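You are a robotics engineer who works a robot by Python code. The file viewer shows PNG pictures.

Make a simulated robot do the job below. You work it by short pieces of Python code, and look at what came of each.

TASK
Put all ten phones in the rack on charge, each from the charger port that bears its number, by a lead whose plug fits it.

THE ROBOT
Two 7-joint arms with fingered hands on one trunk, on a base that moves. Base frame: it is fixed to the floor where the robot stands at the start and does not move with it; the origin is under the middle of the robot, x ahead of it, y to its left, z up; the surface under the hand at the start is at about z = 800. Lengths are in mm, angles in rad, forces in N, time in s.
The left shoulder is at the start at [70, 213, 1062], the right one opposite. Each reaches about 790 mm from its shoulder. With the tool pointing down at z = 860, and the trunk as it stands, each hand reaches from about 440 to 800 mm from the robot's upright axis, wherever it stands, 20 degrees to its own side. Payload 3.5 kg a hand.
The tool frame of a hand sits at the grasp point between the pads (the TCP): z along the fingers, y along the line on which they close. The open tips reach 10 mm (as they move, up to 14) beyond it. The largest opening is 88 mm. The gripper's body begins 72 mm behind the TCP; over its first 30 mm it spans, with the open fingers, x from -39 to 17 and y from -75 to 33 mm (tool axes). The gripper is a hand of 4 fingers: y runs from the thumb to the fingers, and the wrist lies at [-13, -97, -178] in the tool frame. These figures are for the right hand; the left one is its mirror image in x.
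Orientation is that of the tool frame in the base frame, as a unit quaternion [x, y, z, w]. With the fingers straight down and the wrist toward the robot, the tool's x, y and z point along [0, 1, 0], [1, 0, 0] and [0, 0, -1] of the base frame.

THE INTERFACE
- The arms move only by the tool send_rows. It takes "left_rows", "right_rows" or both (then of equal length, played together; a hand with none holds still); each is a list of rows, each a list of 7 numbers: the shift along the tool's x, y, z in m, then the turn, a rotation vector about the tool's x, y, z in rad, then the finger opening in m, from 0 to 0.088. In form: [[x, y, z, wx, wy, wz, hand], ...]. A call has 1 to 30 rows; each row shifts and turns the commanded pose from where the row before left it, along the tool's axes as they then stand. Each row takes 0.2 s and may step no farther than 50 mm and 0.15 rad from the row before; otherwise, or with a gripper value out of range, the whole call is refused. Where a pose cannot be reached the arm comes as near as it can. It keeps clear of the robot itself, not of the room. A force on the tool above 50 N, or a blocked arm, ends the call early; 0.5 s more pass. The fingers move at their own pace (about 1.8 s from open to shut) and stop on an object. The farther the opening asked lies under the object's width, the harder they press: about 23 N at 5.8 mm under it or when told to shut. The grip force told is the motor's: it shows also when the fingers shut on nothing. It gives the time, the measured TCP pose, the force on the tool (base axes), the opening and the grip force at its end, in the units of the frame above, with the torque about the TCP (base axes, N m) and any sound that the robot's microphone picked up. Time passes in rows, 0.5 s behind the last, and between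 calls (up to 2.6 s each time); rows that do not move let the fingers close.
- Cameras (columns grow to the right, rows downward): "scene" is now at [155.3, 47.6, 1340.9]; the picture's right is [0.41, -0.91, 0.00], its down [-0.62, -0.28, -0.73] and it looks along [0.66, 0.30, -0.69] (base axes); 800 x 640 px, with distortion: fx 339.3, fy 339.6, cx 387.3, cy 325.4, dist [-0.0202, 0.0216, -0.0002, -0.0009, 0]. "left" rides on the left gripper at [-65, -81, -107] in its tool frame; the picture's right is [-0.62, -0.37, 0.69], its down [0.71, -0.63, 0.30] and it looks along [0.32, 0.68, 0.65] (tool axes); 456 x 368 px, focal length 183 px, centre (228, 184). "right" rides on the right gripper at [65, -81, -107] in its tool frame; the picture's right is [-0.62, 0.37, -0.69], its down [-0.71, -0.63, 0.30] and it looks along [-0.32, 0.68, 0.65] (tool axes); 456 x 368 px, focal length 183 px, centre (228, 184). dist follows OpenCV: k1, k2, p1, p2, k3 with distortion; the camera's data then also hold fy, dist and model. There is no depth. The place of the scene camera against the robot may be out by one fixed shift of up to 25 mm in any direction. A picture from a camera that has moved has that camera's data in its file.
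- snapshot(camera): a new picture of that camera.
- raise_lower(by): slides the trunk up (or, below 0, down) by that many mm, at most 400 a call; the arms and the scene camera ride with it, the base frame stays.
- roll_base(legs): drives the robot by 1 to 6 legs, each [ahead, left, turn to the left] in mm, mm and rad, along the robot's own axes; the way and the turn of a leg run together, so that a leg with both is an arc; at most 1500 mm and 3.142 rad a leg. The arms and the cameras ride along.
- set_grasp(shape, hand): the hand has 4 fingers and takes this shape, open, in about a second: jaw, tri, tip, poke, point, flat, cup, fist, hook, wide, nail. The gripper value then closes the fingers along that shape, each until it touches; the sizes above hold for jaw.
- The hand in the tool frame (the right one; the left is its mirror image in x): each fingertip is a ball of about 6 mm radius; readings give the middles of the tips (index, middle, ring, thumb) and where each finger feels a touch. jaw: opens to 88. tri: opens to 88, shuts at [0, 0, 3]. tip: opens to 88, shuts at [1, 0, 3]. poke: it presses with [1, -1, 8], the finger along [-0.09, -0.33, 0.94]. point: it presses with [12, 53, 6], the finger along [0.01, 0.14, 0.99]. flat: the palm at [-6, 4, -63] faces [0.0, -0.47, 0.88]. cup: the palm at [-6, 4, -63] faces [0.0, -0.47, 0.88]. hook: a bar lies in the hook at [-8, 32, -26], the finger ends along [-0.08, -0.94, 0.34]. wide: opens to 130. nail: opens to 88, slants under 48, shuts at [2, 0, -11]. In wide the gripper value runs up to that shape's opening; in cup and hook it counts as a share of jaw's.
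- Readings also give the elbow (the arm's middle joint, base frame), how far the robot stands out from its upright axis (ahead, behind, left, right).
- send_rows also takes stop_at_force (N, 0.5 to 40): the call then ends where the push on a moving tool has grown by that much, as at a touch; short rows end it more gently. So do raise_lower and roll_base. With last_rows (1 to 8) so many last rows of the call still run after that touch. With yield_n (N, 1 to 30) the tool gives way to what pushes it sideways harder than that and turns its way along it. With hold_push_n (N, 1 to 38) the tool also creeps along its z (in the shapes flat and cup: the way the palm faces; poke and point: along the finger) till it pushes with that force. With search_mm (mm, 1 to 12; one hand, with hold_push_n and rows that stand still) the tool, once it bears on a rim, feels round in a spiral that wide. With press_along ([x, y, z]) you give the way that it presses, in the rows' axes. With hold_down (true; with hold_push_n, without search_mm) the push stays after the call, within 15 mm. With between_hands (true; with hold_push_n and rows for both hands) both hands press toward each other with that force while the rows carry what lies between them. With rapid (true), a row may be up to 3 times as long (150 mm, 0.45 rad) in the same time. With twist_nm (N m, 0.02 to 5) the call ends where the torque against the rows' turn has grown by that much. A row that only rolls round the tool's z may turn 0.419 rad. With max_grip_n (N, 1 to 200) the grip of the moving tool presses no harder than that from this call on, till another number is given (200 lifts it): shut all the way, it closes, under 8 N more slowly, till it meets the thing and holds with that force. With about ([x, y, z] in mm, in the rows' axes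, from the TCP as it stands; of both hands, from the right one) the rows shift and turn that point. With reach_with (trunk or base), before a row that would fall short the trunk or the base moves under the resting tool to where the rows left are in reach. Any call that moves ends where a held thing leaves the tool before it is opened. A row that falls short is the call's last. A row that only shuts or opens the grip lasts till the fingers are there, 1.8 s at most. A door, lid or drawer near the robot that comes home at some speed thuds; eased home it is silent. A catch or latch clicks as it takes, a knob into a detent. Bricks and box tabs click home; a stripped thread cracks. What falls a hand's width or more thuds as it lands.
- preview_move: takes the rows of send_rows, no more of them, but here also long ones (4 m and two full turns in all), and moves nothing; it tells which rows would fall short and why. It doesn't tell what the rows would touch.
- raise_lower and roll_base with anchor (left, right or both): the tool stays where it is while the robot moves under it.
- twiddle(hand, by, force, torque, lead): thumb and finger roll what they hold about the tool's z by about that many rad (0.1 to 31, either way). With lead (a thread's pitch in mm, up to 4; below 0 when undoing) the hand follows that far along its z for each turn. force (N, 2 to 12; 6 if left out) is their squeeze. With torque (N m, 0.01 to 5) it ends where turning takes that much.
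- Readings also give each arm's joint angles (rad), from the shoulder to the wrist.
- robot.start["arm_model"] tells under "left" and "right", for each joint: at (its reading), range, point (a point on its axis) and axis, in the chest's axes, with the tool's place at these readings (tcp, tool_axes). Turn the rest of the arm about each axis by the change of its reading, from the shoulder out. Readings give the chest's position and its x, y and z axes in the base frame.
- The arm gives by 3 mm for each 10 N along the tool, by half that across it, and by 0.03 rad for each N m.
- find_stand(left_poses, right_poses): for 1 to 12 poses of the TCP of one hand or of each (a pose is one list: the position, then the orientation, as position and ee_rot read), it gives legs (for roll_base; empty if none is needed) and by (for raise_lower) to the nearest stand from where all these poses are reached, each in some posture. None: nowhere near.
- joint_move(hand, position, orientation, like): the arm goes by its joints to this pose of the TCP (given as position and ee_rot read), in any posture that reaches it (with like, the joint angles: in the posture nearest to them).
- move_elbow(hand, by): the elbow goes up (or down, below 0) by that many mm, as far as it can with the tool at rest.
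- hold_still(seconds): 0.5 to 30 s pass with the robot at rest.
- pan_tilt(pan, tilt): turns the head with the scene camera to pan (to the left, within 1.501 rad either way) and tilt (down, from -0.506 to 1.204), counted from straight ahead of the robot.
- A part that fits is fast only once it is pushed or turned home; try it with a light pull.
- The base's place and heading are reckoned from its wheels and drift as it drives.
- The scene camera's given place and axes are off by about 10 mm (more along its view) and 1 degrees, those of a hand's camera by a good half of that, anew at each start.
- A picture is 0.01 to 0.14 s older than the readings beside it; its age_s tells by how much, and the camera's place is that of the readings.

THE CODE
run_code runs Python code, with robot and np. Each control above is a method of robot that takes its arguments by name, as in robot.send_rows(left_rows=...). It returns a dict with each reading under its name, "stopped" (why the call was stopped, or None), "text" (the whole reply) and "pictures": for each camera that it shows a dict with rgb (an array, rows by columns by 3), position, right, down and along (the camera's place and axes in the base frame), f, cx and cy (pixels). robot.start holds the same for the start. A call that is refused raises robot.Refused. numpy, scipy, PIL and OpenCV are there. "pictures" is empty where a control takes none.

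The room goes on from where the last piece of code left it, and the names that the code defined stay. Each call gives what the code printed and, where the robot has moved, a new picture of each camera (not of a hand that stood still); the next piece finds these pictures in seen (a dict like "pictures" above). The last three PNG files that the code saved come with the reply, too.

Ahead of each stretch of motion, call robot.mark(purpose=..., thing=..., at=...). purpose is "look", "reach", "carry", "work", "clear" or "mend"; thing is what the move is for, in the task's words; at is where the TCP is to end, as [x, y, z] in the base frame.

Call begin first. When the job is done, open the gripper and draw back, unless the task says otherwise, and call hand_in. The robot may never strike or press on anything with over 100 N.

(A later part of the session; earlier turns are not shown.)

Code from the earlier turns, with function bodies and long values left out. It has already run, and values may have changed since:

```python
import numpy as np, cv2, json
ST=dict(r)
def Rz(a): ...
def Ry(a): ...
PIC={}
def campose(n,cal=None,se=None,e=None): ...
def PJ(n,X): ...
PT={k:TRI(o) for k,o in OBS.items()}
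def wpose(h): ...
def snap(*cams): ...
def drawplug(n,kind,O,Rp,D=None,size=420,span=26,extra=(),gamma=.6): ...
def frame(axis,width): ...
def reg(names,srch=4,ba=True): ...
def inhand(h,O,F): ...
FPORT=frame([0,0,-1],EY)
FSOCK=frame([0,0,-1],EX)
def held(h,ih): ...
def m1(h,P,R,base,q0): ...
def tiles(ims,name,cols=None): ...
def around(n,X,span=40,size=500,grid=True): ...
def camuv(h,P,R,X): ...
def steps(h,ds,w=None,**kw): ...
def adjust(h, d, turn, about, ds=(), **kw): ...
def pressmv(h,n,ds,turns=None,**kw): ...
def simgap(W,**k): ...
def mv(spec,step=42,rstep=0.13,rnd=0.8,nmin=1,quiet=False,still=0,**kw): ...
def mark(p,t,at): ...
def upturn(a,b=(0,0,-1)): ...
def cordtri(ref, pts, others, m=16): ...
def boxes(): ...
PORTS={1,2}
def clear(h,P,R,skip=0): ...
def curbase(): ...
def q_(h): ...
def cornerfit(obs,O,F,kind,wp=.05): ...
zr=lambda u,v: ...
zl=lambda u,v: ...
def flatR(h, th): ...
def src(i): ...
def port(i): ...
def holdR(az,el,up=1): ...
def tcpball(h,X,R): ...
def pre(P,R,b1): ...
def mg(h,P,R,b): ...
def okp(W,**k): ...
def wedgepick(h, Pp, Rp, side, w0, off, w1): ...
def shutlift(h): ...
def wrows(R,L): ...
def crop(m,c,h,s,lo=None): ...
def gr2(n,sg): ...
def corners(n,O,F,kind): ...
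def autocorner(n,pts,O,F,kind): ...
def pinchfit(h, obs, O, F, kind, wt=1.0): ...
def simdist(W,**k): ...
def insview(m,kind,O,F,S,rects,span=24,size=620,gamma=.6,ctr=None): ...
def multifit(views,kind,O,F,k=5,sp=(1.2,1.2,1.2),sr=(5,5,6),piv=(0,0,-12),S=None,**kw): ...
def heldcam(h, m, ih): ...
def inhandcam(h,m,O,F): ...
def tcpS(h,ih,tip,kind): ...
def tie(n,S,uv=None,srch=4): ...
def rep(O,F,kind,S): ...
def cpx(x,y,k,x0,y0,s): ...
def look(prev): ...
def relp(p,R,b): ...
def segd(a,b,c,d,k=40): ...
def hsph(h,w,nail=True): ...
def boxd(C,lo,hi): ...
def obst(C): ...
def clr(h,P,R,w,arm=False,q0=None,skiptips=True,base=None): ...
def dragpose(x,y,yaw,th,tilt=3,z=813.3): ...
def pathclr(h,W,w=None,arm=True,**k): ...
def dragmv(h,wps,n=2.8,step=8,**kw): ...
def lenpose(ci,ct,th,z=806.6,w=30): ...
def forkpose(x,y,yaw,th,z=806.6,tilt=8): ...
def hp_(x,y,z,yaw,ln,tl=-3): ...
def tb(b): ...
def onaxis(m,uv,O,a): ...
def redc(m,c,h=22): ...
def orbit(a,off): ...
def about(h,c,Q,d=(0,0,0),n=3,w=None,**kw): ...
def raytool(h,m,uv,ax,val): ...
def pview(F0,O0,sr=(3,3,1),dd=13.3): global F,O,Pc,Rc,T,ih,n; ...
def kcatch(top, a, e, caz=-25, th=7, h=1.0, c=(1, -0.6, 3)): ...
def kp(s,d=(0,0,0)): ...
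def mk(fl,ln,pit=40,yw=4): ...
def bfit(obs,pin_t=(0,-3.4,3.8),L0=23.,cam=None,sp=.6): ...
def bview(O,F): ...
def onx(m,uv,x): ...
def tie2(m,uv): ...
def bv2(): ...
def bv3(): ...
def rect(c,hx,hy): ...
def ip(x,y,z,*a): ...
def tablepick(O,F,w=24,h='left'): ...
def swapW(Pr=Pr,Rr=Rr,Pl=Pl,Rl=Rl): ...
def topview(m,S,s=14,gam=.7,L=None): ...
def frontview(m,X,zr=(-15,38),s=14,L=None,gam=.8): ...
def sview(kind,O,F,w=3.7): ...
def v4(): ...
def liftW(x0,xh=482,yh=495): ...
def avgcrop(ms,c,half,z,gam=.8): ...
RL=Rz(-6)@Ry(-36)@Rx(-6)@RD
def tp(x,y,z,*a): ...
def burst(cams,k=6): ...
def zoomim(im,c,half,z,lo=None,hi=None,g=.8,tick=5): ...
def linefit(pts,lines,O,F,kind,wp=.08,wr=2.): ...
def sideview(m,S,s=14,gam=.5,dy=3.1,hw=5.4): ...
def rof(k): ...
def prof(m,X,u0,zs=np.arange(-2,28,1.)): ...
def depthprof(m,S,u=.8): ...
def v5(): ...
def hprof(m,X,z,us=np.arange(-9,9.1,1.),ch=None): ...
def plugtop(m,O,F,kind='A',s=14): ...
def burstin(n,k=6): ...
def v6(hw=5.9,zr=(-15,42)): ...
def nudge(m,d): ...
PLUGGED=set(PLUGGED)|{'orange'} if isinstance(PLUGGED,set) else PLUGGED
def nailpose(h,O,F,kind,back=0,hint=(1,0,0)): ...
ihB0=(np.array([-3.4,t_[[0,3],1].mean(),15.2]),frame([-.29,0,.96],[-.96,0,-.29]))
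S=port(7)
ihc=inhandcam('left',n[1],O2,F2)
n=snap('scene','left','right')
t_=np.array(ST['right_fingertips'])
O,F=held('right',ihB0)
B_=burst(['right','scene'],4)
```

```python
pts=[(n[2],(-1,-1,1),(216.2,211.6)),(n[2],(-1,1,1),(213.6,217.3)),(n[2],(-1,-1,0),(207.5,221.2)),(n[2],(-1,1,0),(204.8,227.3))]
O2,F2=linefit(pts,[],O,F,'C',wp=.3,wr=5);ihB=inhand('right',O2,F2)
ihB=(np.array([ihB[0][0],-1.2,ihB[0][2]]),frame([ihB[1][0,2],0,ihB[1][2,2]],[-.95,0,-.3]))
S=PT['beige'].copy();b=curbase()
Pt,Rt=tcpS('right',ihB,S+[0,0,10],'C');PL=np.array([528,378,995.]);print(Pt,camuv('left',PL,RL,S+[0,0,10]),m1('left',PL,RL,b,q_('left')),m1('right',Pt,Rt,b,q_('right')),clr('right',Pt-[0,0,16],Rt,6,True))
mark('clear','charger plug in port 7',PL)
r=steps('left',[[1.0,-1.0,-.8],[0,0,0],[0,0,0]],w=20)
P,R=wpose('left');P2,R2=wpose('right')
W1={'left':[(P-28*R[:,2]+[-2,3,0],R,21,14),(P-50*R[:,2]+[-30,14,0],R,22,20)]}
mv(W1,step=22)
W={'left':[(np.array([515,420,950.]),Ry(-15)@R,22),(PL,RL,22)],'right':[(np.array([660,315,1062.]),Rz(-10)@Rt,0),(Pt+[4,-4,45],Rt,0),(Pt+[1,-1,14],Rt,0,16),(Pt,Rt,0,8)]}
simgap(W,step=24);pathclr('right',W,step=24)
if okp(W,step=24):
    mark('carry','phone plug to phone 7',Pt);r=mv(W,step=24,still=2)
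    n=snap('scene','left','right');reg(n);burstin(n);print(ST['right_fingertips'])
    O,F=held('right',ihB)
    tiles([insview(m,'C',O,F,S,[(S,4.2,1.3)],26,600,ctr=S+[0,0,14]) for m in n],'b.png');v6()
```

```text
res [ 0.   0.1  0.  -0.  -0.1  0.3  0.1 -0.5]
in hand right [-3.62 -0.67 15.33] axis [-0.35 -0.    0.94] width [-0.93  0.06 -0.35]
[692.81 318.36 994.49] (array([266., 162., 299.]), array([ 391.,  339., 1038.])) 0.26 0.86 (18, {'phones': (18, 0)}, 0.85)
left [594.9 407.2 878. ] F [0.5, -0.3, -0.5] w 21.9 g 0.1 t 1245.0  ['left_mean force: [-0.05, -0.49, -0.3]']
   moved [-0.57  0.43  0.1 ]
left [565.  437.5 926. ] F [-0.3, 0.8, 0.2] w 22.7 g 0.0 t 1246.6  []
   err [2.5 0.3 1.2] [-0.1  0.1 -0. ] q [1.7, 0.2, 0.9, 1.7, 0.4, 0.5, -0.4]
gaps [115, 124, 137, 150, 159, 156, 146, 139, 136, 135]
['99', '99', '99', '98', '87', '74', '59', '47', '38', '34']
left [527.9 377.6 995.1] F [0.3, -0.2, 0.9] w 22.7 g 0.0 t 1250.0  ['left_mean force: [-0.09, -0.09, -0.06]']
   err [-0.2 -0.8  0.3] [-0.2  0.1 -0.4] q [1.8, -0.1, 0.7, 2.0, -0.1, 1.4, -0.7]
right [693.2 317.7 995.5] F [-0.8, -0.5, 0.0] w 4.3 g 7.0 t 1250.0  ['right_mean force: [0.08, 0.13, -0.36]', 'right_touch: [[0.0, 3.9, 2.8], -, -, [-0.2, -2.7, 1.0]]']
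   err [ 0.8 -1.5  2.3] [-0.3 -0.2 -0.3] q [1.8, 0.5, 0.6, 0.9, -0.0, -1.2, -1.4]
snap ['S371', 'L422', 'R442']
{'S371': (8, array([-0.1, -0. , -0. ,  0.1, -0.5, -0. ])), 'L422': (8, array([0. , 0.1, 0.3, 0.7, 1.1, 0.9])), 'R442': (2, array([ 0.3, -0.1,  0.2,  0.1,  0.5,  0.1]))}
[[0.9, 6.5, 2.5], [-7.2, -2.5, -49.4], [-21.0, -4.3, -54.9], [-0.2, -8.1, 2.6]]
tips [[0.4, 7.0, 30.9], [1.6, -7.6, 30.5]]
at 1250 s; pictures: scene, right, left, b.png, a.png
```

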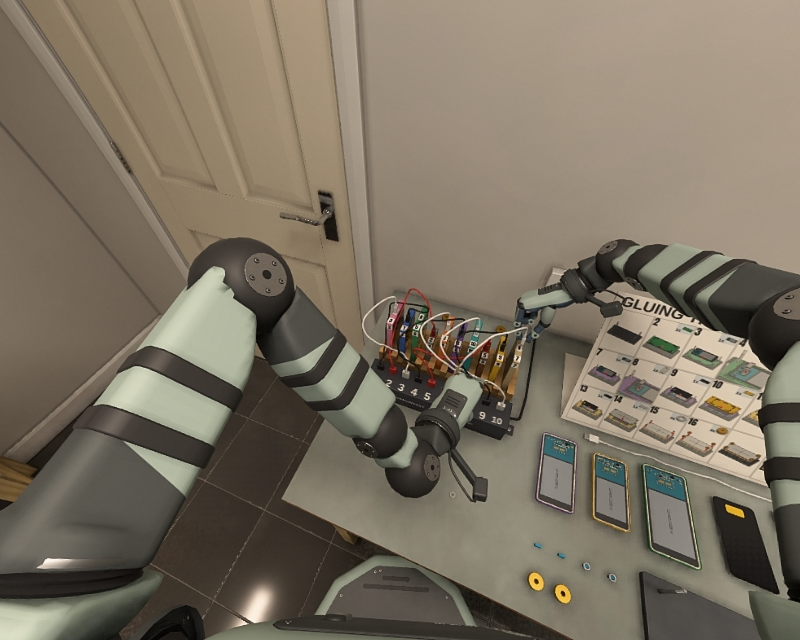

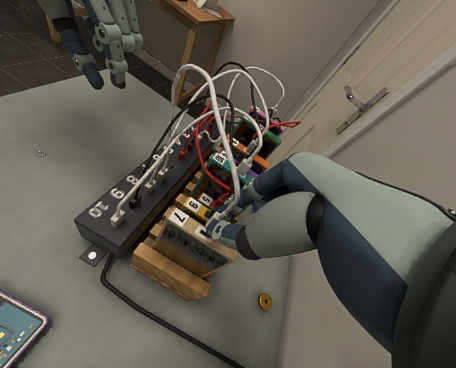

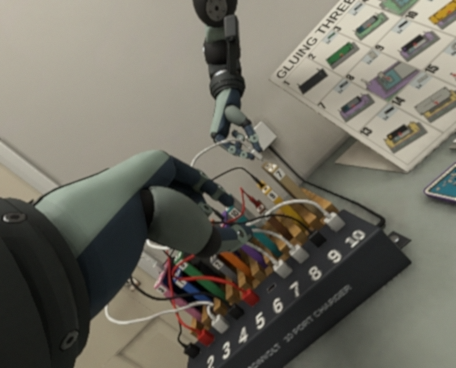

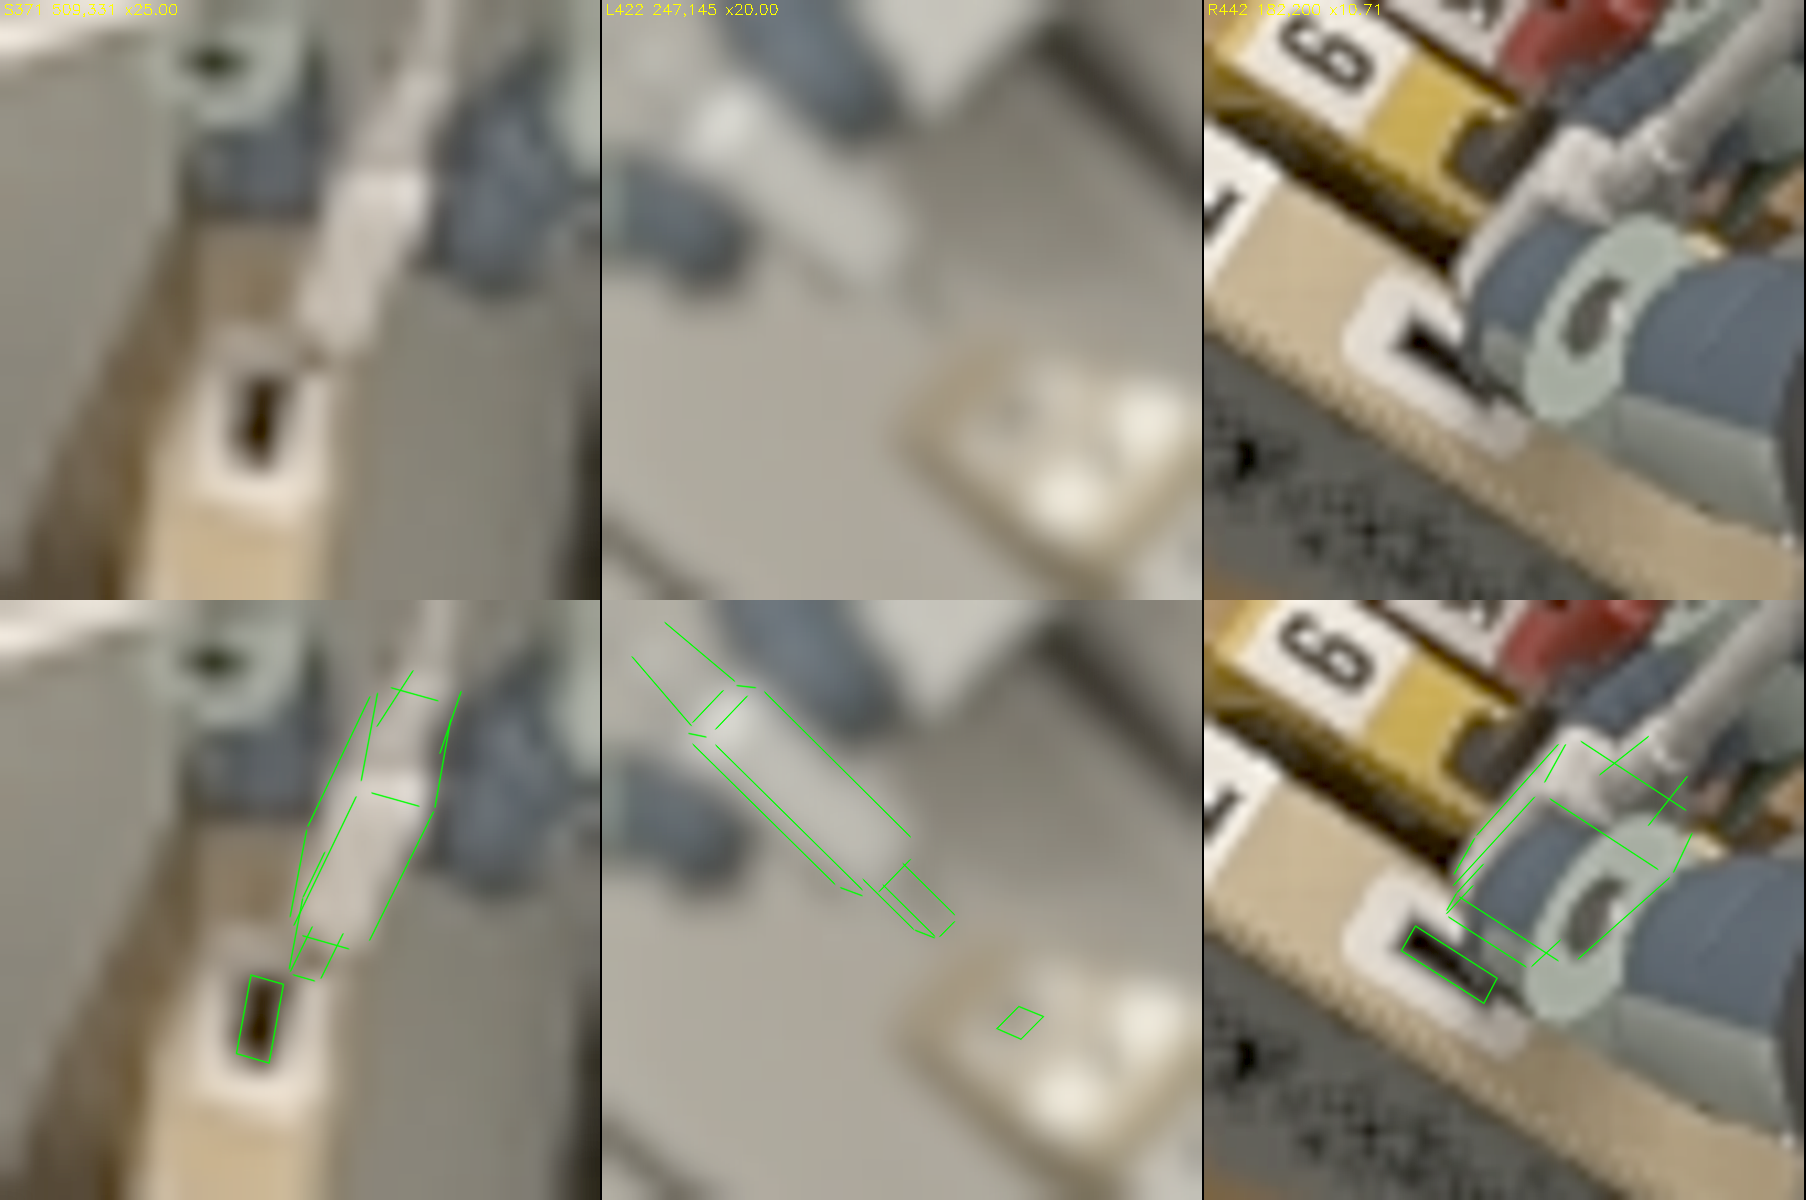

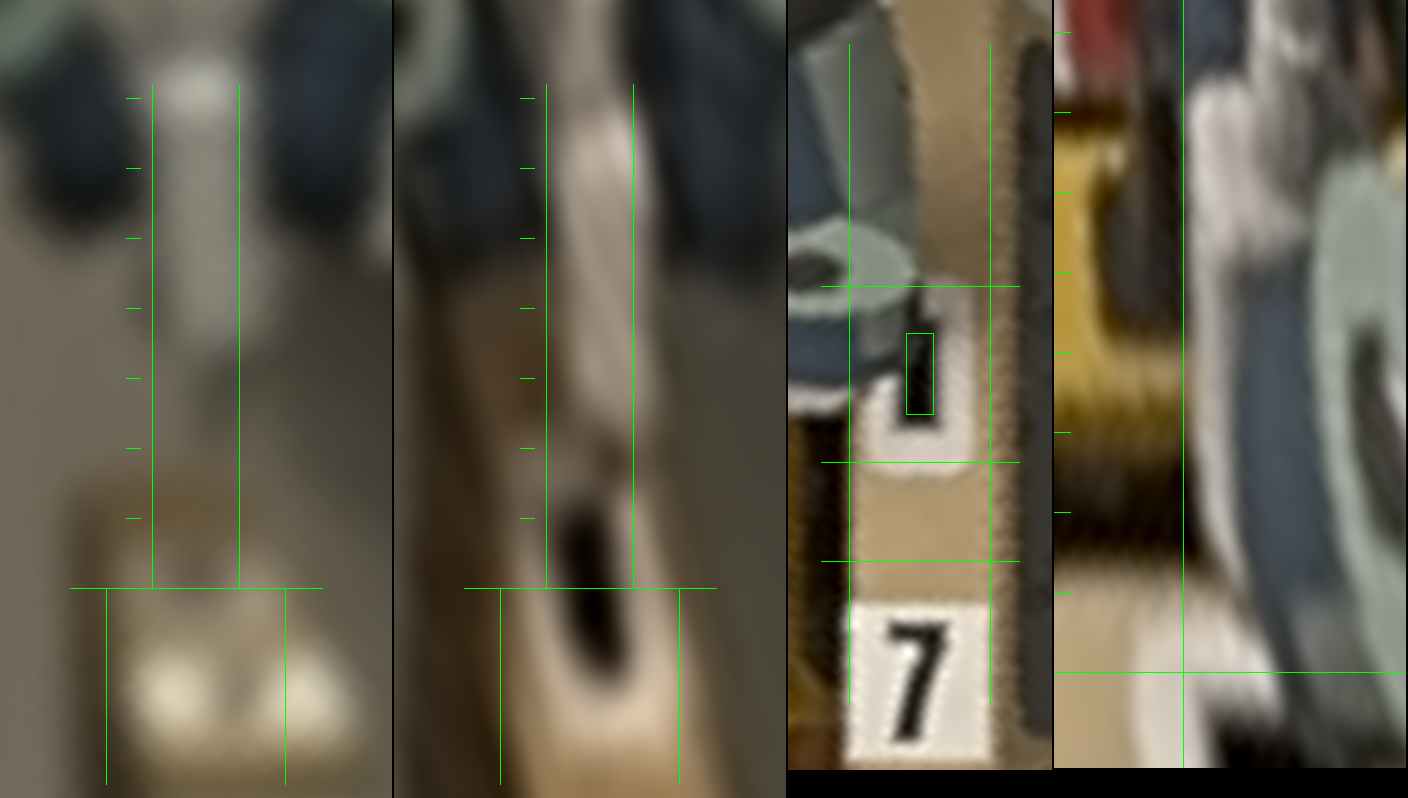

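```python
tip=S+[0,-1.0,11.2];Fm=frame([0,np.radians(-2.5),-1],FSOCK[:,0]);Om=tip-6.5*Fm[:,2];ihB=inhand('right',Om,Fm);ihc=inhandcam('right',n[2],Om,Fm);d=S+[0,0,2.6]-tip
mark('work','phone plug into phone 7',wpose('right')[0]+d-[0,0,9])
r=adjust('right',d*[1,1,.5],upturn(Fm[:,2])+[.8,0,-1.5],tip,[[0,0,d[2]*.5],[0,0,0]])
n=snap('scene','left','right');reg(n);burstin(n);print(ST['right_fingertips']);v6(zr=(-15,36))
```

```text
in hand right [-3.23 -1.09 15.13] axis [-0.35 -0.04  0.94] width [-0.94  0.   -0.35]
right [693.1 317.4 985.8] F [1.7, -0.2, 0.2] w 4.3 g 7.1 t 1251.0  ['right_touch: [[0.9, 4.0, 2.9], -, -, [0.1, -2.9, 1.5]]']
   moved [ 0.09 -0.2  -9.56]
snap ['S372', 'L423', 'R443']
{'S372': (8, array([-0.1,  0. , -0. ,  0.1, -0.5, -0. ])), 'L423': (8, array([-0.1, -0. ,  0.5,  1. ,  0.9,  1. ])), 'R443': (2, array([-0.1, -0.6, -0.1,  0.6, -0.1,  0.5]))}
[[0.9, 6.5, 2.5], [-7.2, -2.5, -49.4], [-21.0, -4.3, -54.9], [-0.2, -8.1, 2.6]]
tips [[0.6, 6.8, 21.7], [1.5, -7.8, 20.4]]
at 1251 s; pictures: scene, right, a.png
```

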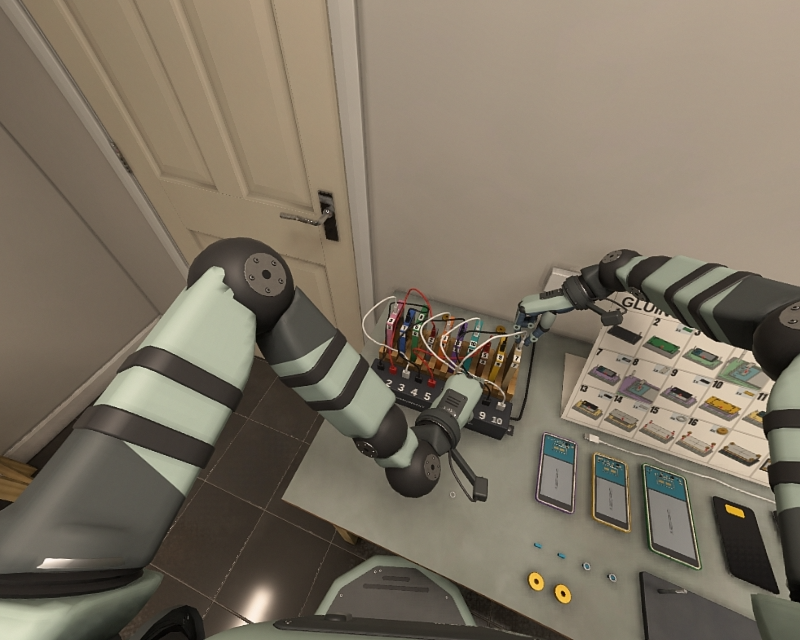

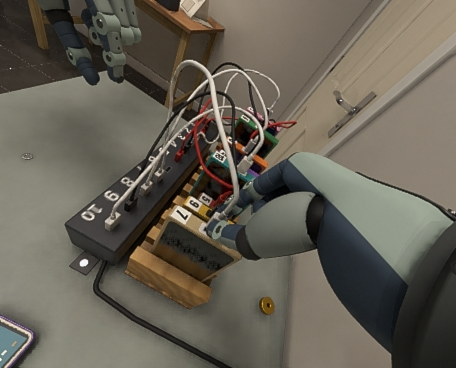

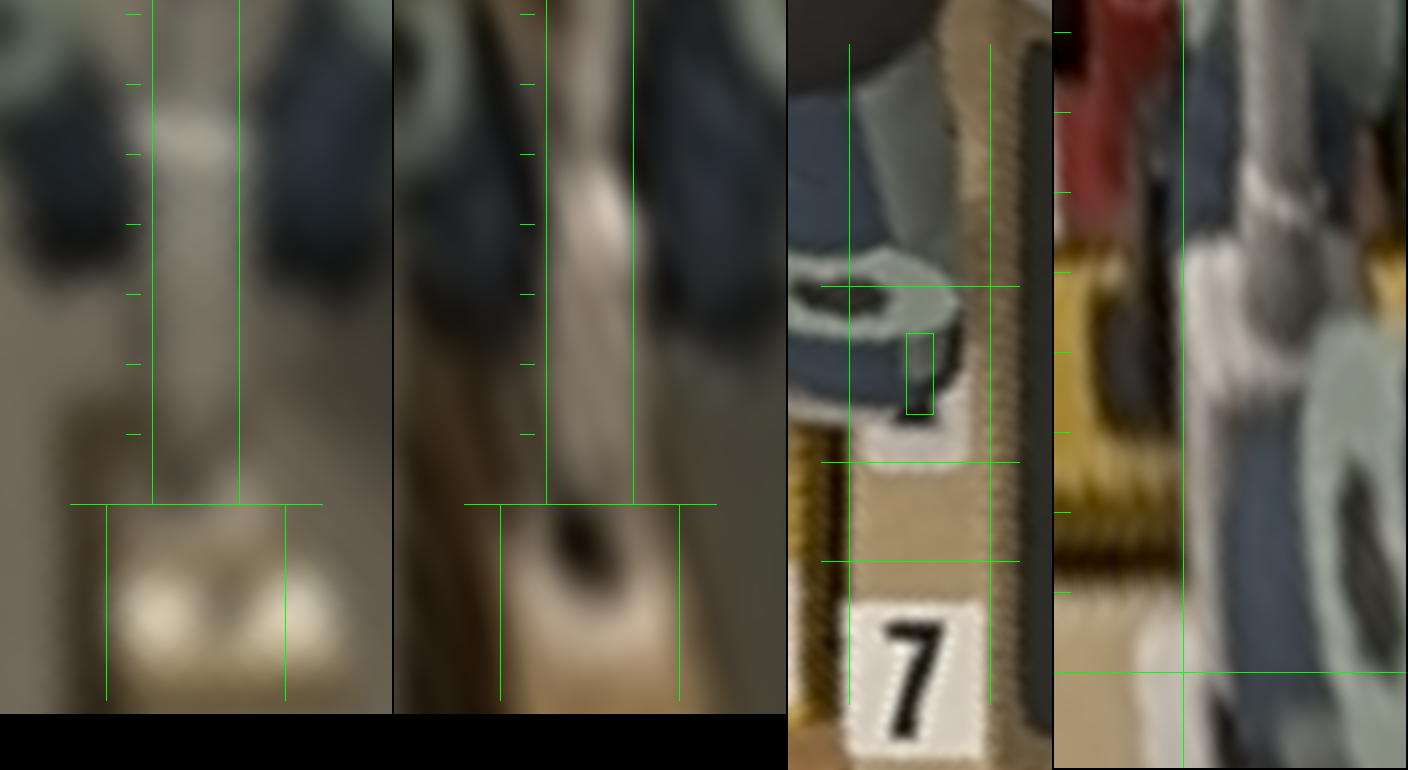

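```python
r=steps('right',[[.6,.2,-.6]]+[[0,0,-1.1]]*5,stop_at_force=2.5)
r=pressmv('right',6.5,[[0,-.15,0]]*3+[[0,0,0]]*4,turns=[(1,0,0)]*3+[(0,0,0)]*4,max_grip_n=10)
n=snap('scene','left','right');reg(n);burstin(n);print(ST['right_fingertips']);v6(zr=(-15,36))
```

```text
right [694.9 316.9 984. ] F [-0.5, -0.3, 0.6] w 4.4 g 6.6 t 1252.5 stopped in row 5 (right hand): the force on the tool changed by as muc ['right_touch: [[0.2, 3.6, 3.3], -, -, [2.0, -3.0, 2.2]]']
   moved [ 1.81 -0.36 -1.73]
right [695.  318.4 982. ] F [0.4, 0.3, 5.5] w 3.5 g 10.0 t 1254.2  ['right_mean force: [0.2, -0.52, 5.94]', 'right_touch: [[1.4, 4.0, 2.5], -, -, [1.1, -3.2, 3.2]]']
   moved [ 0.11  1.5  -2.  ]
snap ['S373', 'L424', 'R444']
{'S373': (8, array([-0. , -0. ,  0. , -0.1, -0.5,  0. ])), 'L424': (8, array([ 0.2, -0.3,  0.4,  1.2,  1.2,  0.7])), 'R444': (1, array([-0.4, -0.2, -0.3,  0.1, -0.7,  0.2]))}
[[2.1, 7.2, 2.4], [-7.2, -2.5, -49.4], [-21.0, -4.3, -54.9], [1.1, -7.2, 1.9]]
tips [[1.7, 8.5, 18.7], [2.7, -5.8, 17.3]]
at 1254 s; pictures: scene, right, a.png
```

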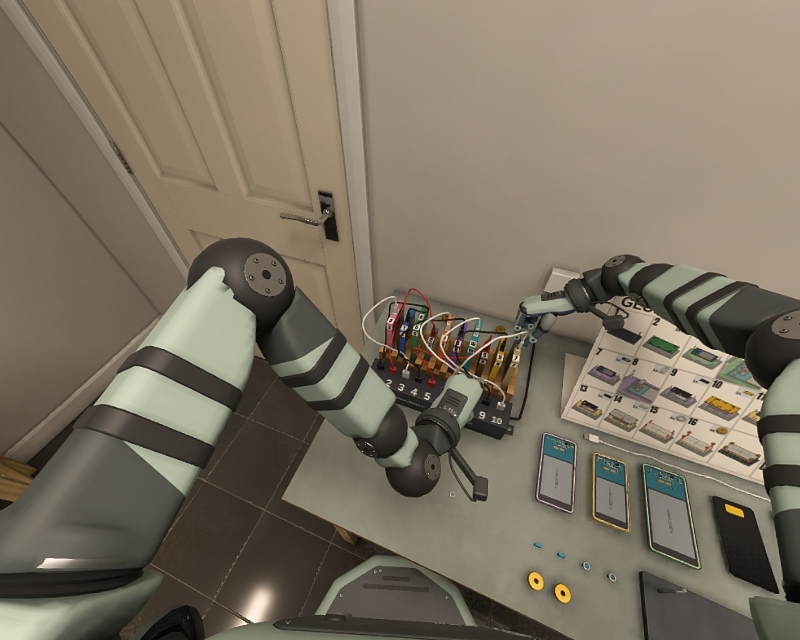

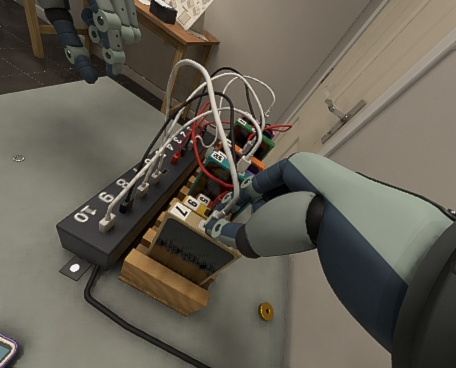

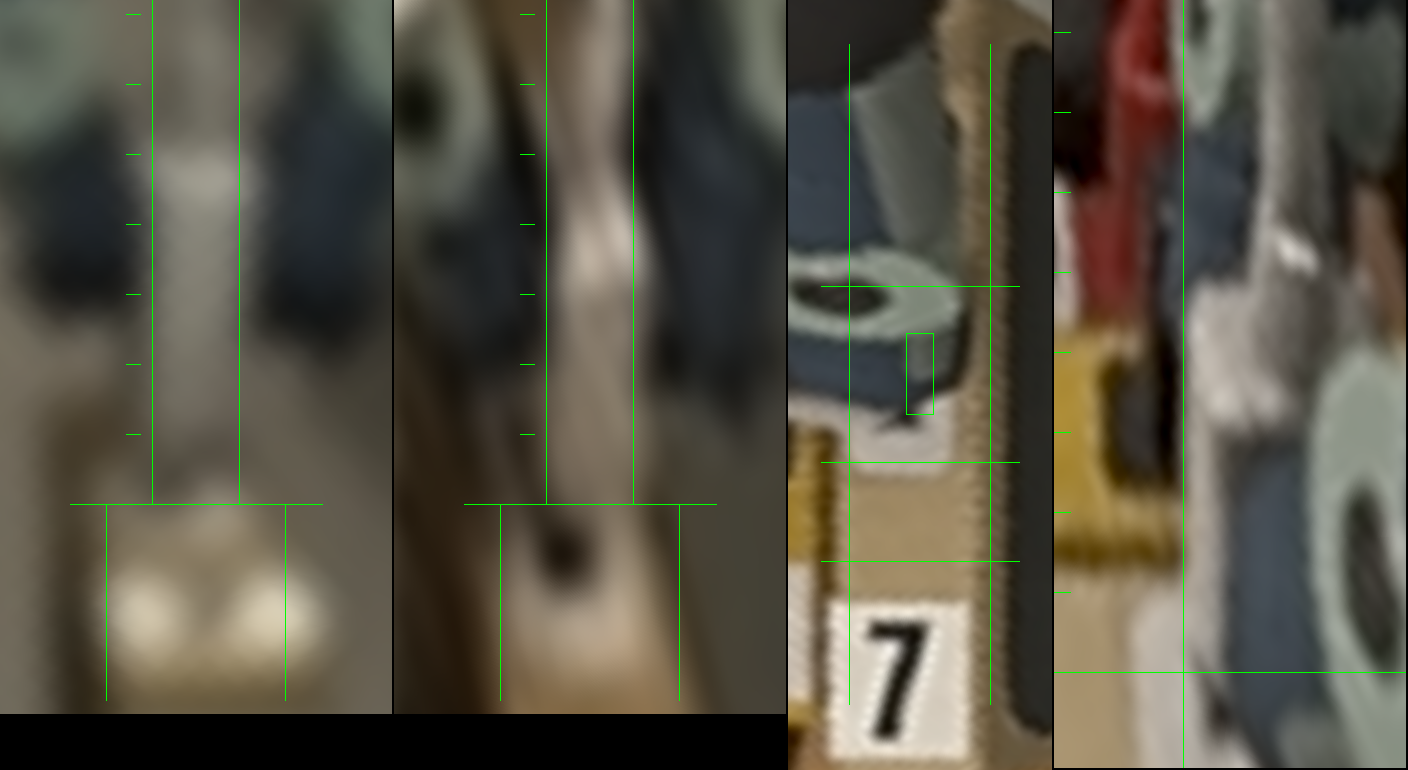

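```python
r=pressmv('right',10,[[0,-.2,0]]*3+[[0,0,0]]*4,turns=[(-.7,0,0)]*3+[(0,0,0)]*4,max_grip_n=16)
n=snap('scene','left','right');reg(n);burstin(n);print(ST['right_fingertips']);v6(zr=(-15,36))
```

```text
right [692.7 318.  979.4] F [0.2, 0.1, 9.4] w 3.8 g 16.0 t 1256.1  ['right_mean force: [0.45, -0.28, 8.88]', 'right_touch: [[0.8, 2.7, 3.5], -, -, [1.5, -3.8, 2.1]]']
   moved [-2.56 -0.25 -2.39]
snap ['S374', 'L425', 'R445']
{'S374': (8, array([-0.1,  0. ,  0. ,  0. , -0.5, -0. ])), 'L425': (8, array([ 0. , -0.2,  0. ,  0.9,  1.1,  0.7])), 'R445': (1, array([ 0.1,  0.1,  0.1, -0.1,  0.2, -0.1]))}
[[1.3, 5.8, 2.9], [-7.2, -2.5, -49.4], [-21.0, -4.3, -54.9], [1.1, -7.2, 1.9]]
tips [[0.3, 6.9, 15.3], [0.8, -6.2, 15.1]]
at 1256 s; pictures: scene, a.png
```

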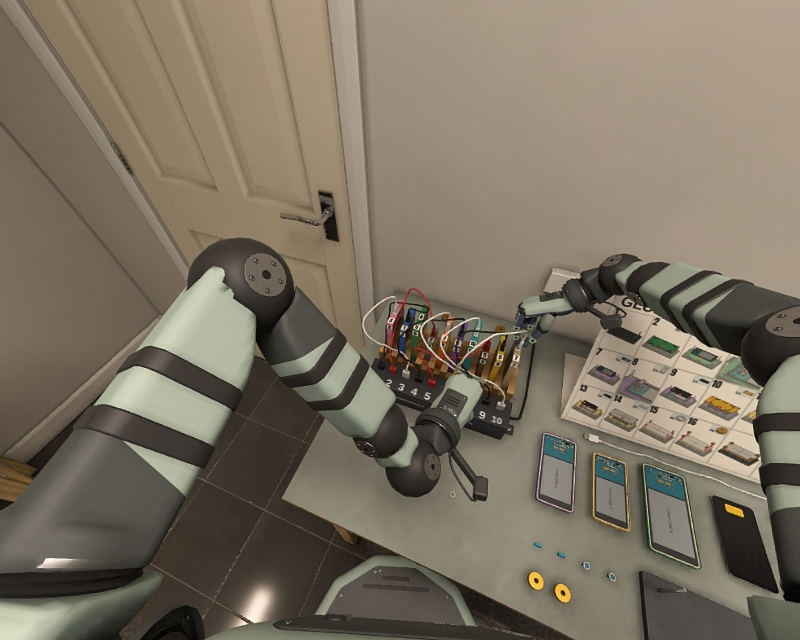

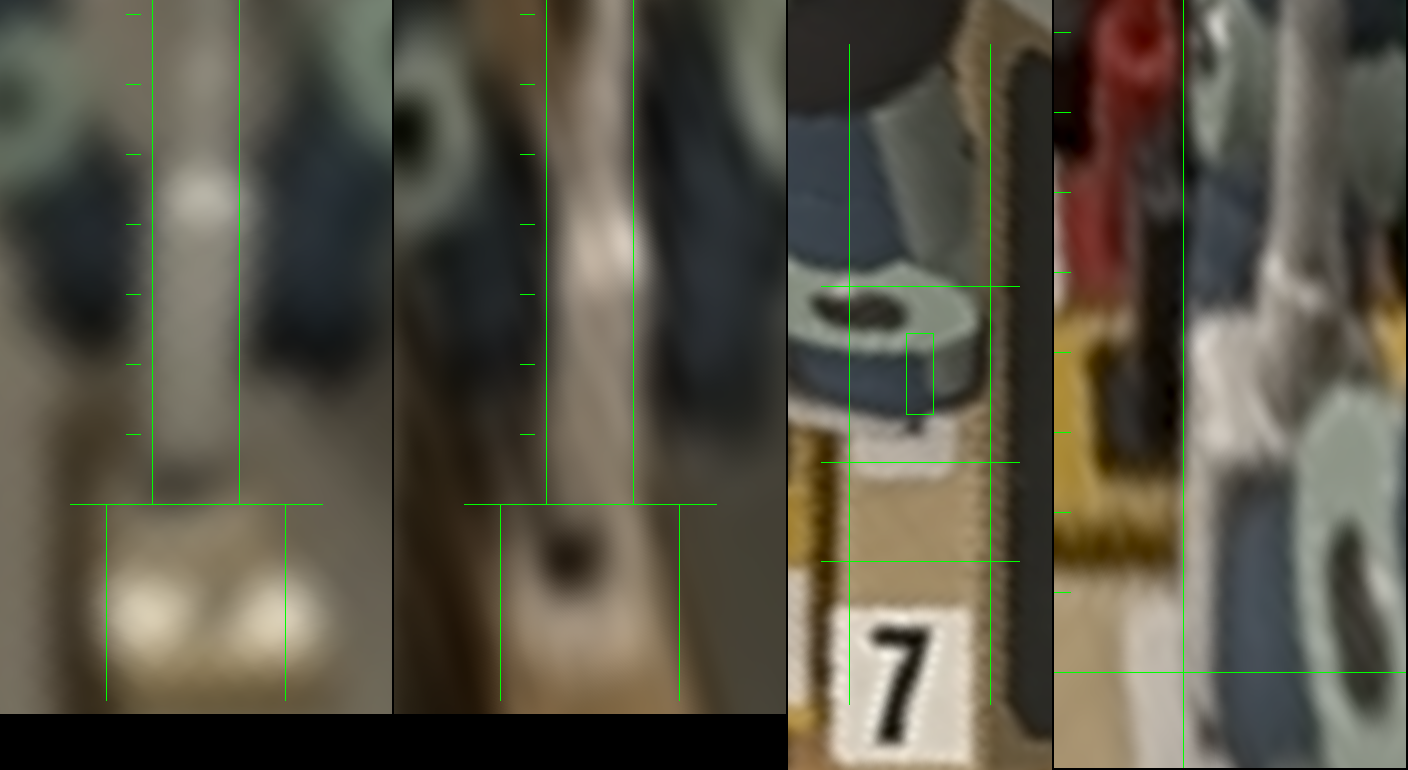

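```python
r=pressmv('right',15,[[-.1,-.1,0]]*3+[[0,0,0]]*6,turns=[(-.7,0,0)]*3+[(0,0,0)]*6,max_grip_n=21)
n=snap('scene','left','right');reg(n);burstin(n);print(ST['right_fingertips']);v6(zr=(-15,36))
```

```text
right [694.9 317.3 974.4] F [-1.0, -0.8, 14.5] w 3.5 g 20.7 t 1258.2  ['right_mean force: [-0.64, -0.57, 14.15]', 'right_touch: [[0.5, 3.4, 3.4], -, -, [1.5, -3.3, 1.6]]', 'heard: snap']
   moved [ 1.54 -0.73 -5.02]
snap ['S375', 'L426', 'R446']
{'S375': (8, array([-0.1,  0. ,  0. ,  0. , -0.6, -0.1])), 'L426': (8, array([ 0.1, -0.4, -0.3,  0.4,  0.7, -0.5])), 'R446': (1, array([-0.4, -0.5, -0.2,  0.4, -0.5,  0.4]))}
[[1.3, 5.8, 2.9], [-7.2, -2.5, -49.4], [-21.0, -4.3, -54.9], [1.7, -6.7, 0.8]]
tips [[1.8, 6.4, 10.3], [2.2, -6.2, 11.9]]
at 1258 s; pictures: scene, right, a.png
```

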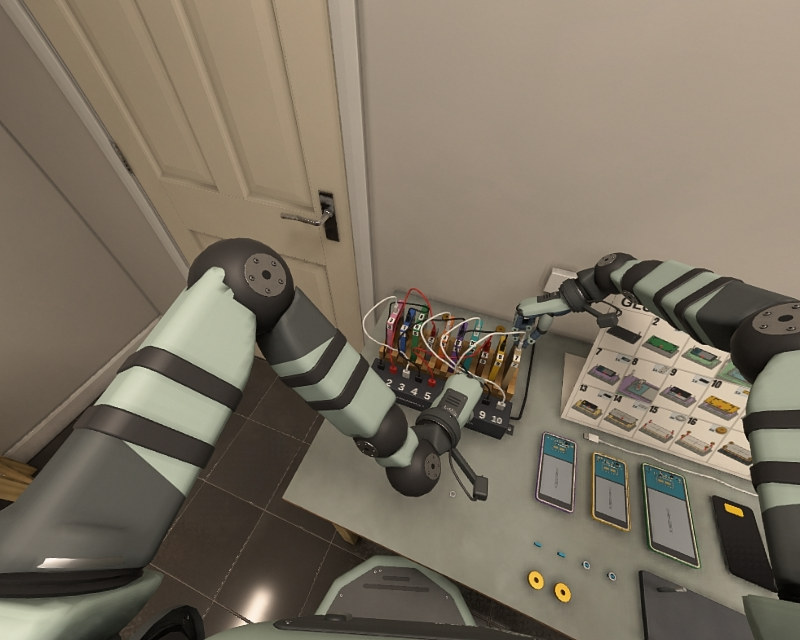

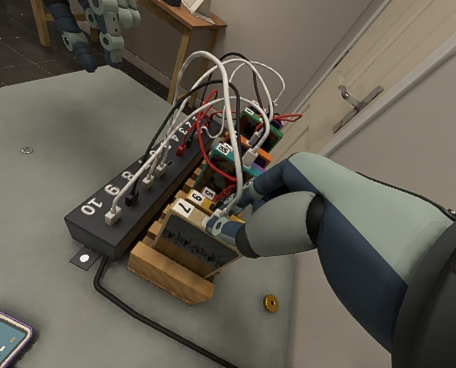

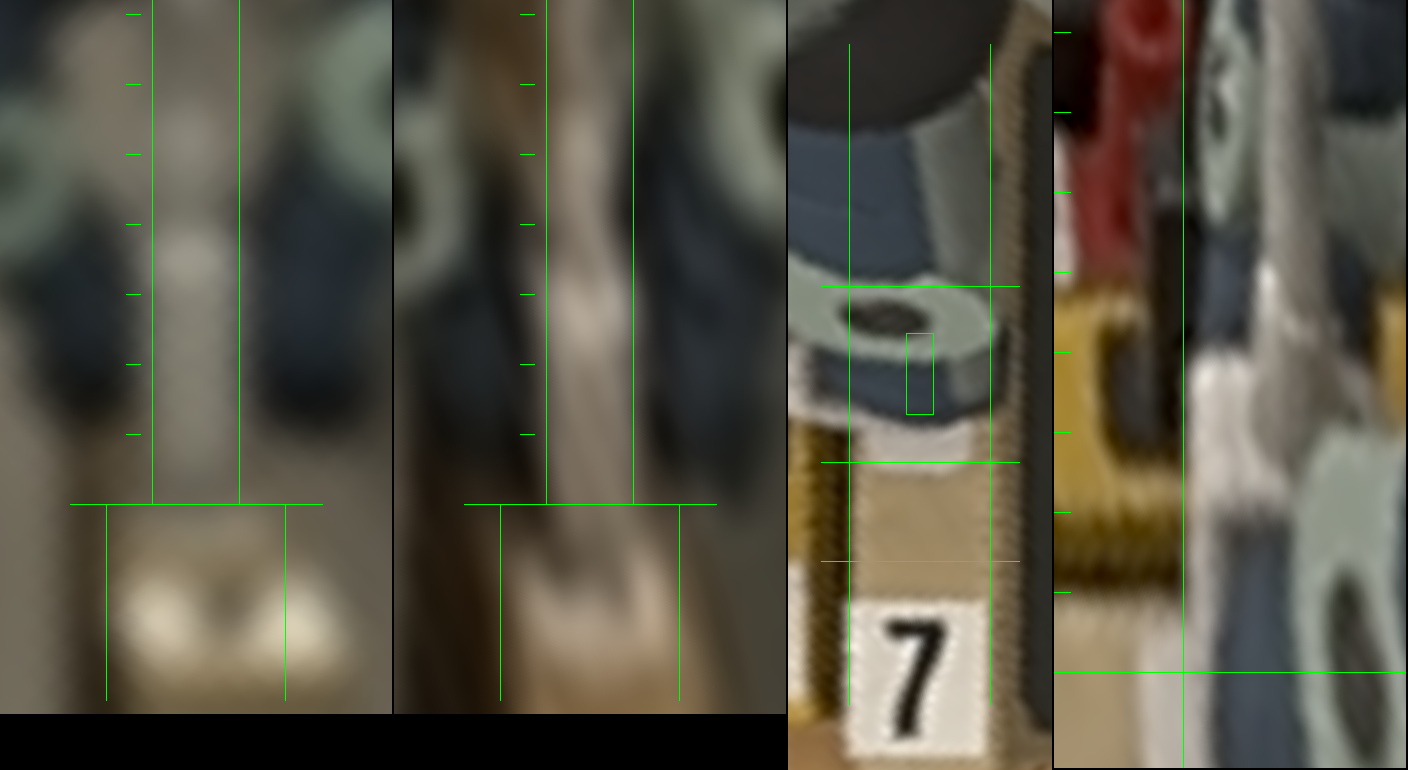

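```python
PLUGGED.add('beige')
r=steps('right',[[-.2,.5,4.2],[-.2,.5,3.6],[-.1,.3,2.6],[0,.2,1.6],[0,0,0],[0,0,0],[0,0,0]],max_grip_n=14)
n=snap('scene','left','right');reg(n);burstin(n,4)
def best(X,k=6):
    o=[]
    for m in PIC:
        R,t=campose(m);v=(np.array(X,float)-t)@R
        if v[2]<30: continue
        p=PJ(m,np.array(X,float));h,w=PIC[m]['p']['rgb'].shape[:2]
        if 15<p[0]<w-15 and 15<p[1]<h-15 and np.hypot(v[0],v[1])/v[2]<1.6: o.append((round(np.linalg.norm(v)/PIC[m]['K'][0,0]/abs((X[2]-t[2])/np.linalg.norm(v))**.5,2),m))
    return sorted(o)[:k]
print(best([650,100,804],10));print(best([665,-253,804],10))
tiles([frontview(n[1],S,gam=1.3),frontview('L426',S,gam=1.3)],'a.png')
```

```text
right [693.7 316.8 978.7] F [-0.1, 0.4, -1.5] w 3.4 g 14.5 t 1259.7  ['right_mean force: [-0.06, -0.21, -2.06]', 'right_touch: [[0.9, 4.1, 3.2], -, -, [0.0, -3.0, 2.1]]']
   moved [-1.19 -0.81  4.06]
snap ['S376', 'L427', 'R447']
{'S376': (8, array([-0.1, -0. , -0. ,  0.1, -0.5,  0.1])), 'L427': (8, array([-0.1, -0.5,  0.6,  1.1,  0.3, -0.5])), 'R447': (1, array([-0.2, -0.4, -0.1,  0.4, -0.2,  0.3]))}
[(np.float64(1.89), 'R1'), (np.float64(1.97), 'L316'), (np.float64(1.97), 'L317'), (np.float64(1.97), 'L318'), (np.float64(1.98), 'L315'), (np.float64(2.02), 'L321'), (np.float64(2.03), 'L319'), (np.float64(2.03), 'L320'), (np.float64(2.18), 'L337'), (np.float64(2.21), 'L338')]
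[(np.float64(2.84), 'S1'), (np.float64(3.0), 'S0'), (np.float64(3.02), 'S142'), (np.float64(3.02), 'S144'), (np.float64(3.02), 'S146'), (np.float64(3.02), 'S147'), (np.float64(3.03), 'S140'), (np.float64(3.03), 'S141'), (np.float64(3.03), 'S143'), (np.float64(3.03), 'S145')]
at 1260 s; pictures: scene, right, a.png
```

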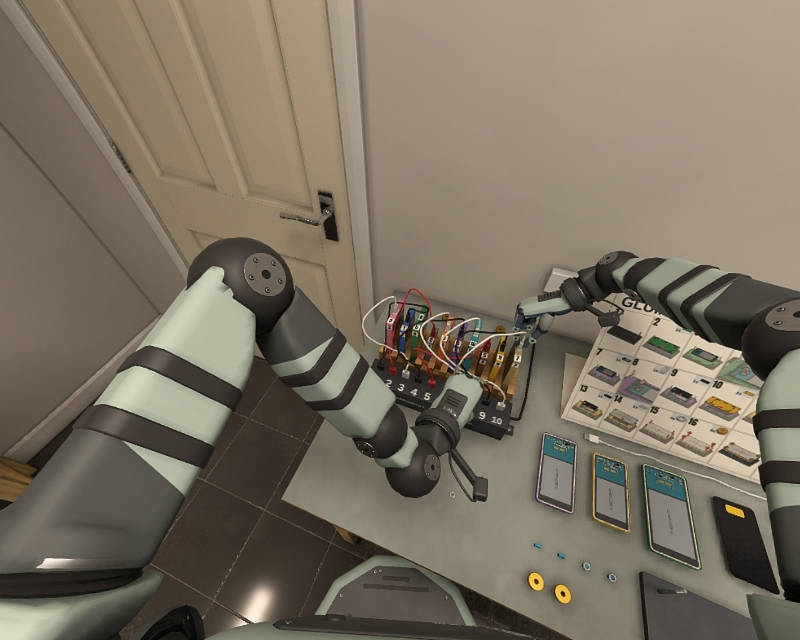

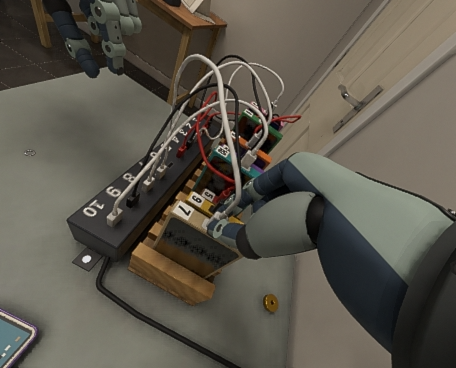

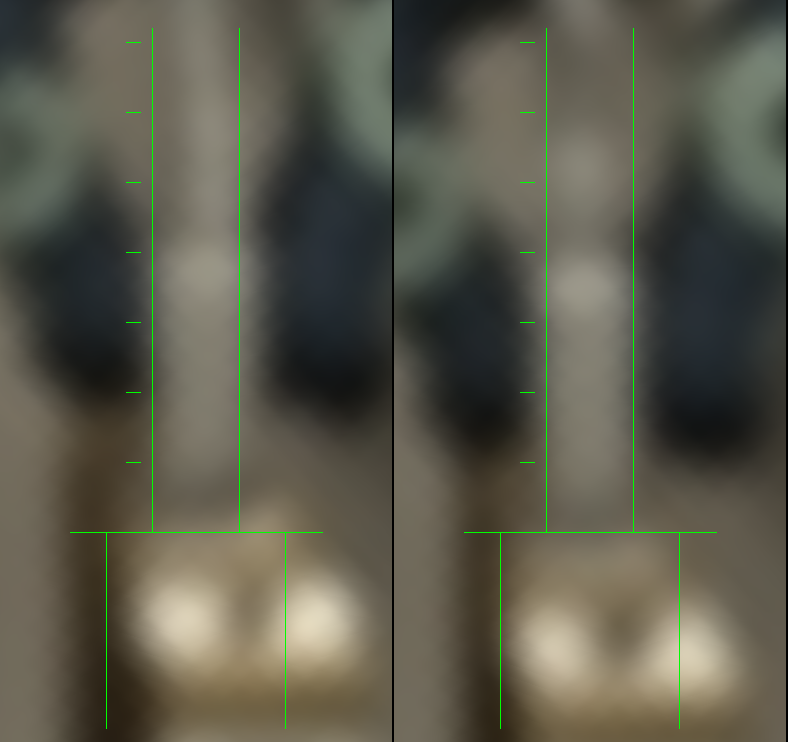

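```python
def topmap(m,xr,yr,z=804,s=3.,gam=.9,step=50):
    xs=np.arange(xr[1],xr[0],-1/s);ys=np.arange(yr[1],yr[0],-1/s);X,Y=np.meshgrid(xs,ys,indexing='ij');R,t=campose(m)
    V=(np.stack([X,Y,np.full_like(X,z)],-1).reshape(-1,3)-t)@R;V[:,2]=np.maximum(V[:,2],1)
    uv=cv2.projectPoints(V,np.zeros(3),np.zeros(3),PIC[m]['K'],np.array(PIC[m]['D'],float))[0].reshape(*X.shape,2).astype(np.float32)
    off=PJ(m,np.array([xs[len(xs)//2],ys[len(ys)//2],z]))-uv[len(xs)//2,len(ys)//2];uv=uv+off.astype(np.float32)-.5
    o=cv2.remap(PIC[m]['p']['rgb'],uv[...,0],uv[...,1],cv2.INTER_CUBIC);o=(255*(o/255.)**gam).astype(np.uint8).copy()
    for x in range(int(xr[0]//step+1)*step,xr[1],step): v=int((xr[1]-x)*s);cv2.line(o,(0,v),(14,v),(0,255,255),1);cv2.putText(o,str(x),(16,v+4),0,.45,(255,255,0),1)
    for y in range(int(yr[0]//step+1)*step,yr[1],step): u=int((yr[1]-y)*s);cv2.line(o,(u,0),(u,14),(0,255,255),1);cv2.putText(o,str(y),(u-12,28),0,.45,(255,255,0),1)
    cv2.putText(o,m,(5,o.shape[0]-8),0,.5,(0,255,0),1);return o
tiles([topmap('S1',(500,720),(-360,220)),topmap('S351',(500,720),(-360,220))],'a.png',1)
tiles([topmap('R1',(600,700),(50,160),s=6,step=10),topmap('L317',(600,700),(50,160),s=6,step=10),topmap('S351',(600,700),(50,160),s=6,step=10)],'b.png')
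```

```text
at 1260 s; pictures: a.png, b.png
```

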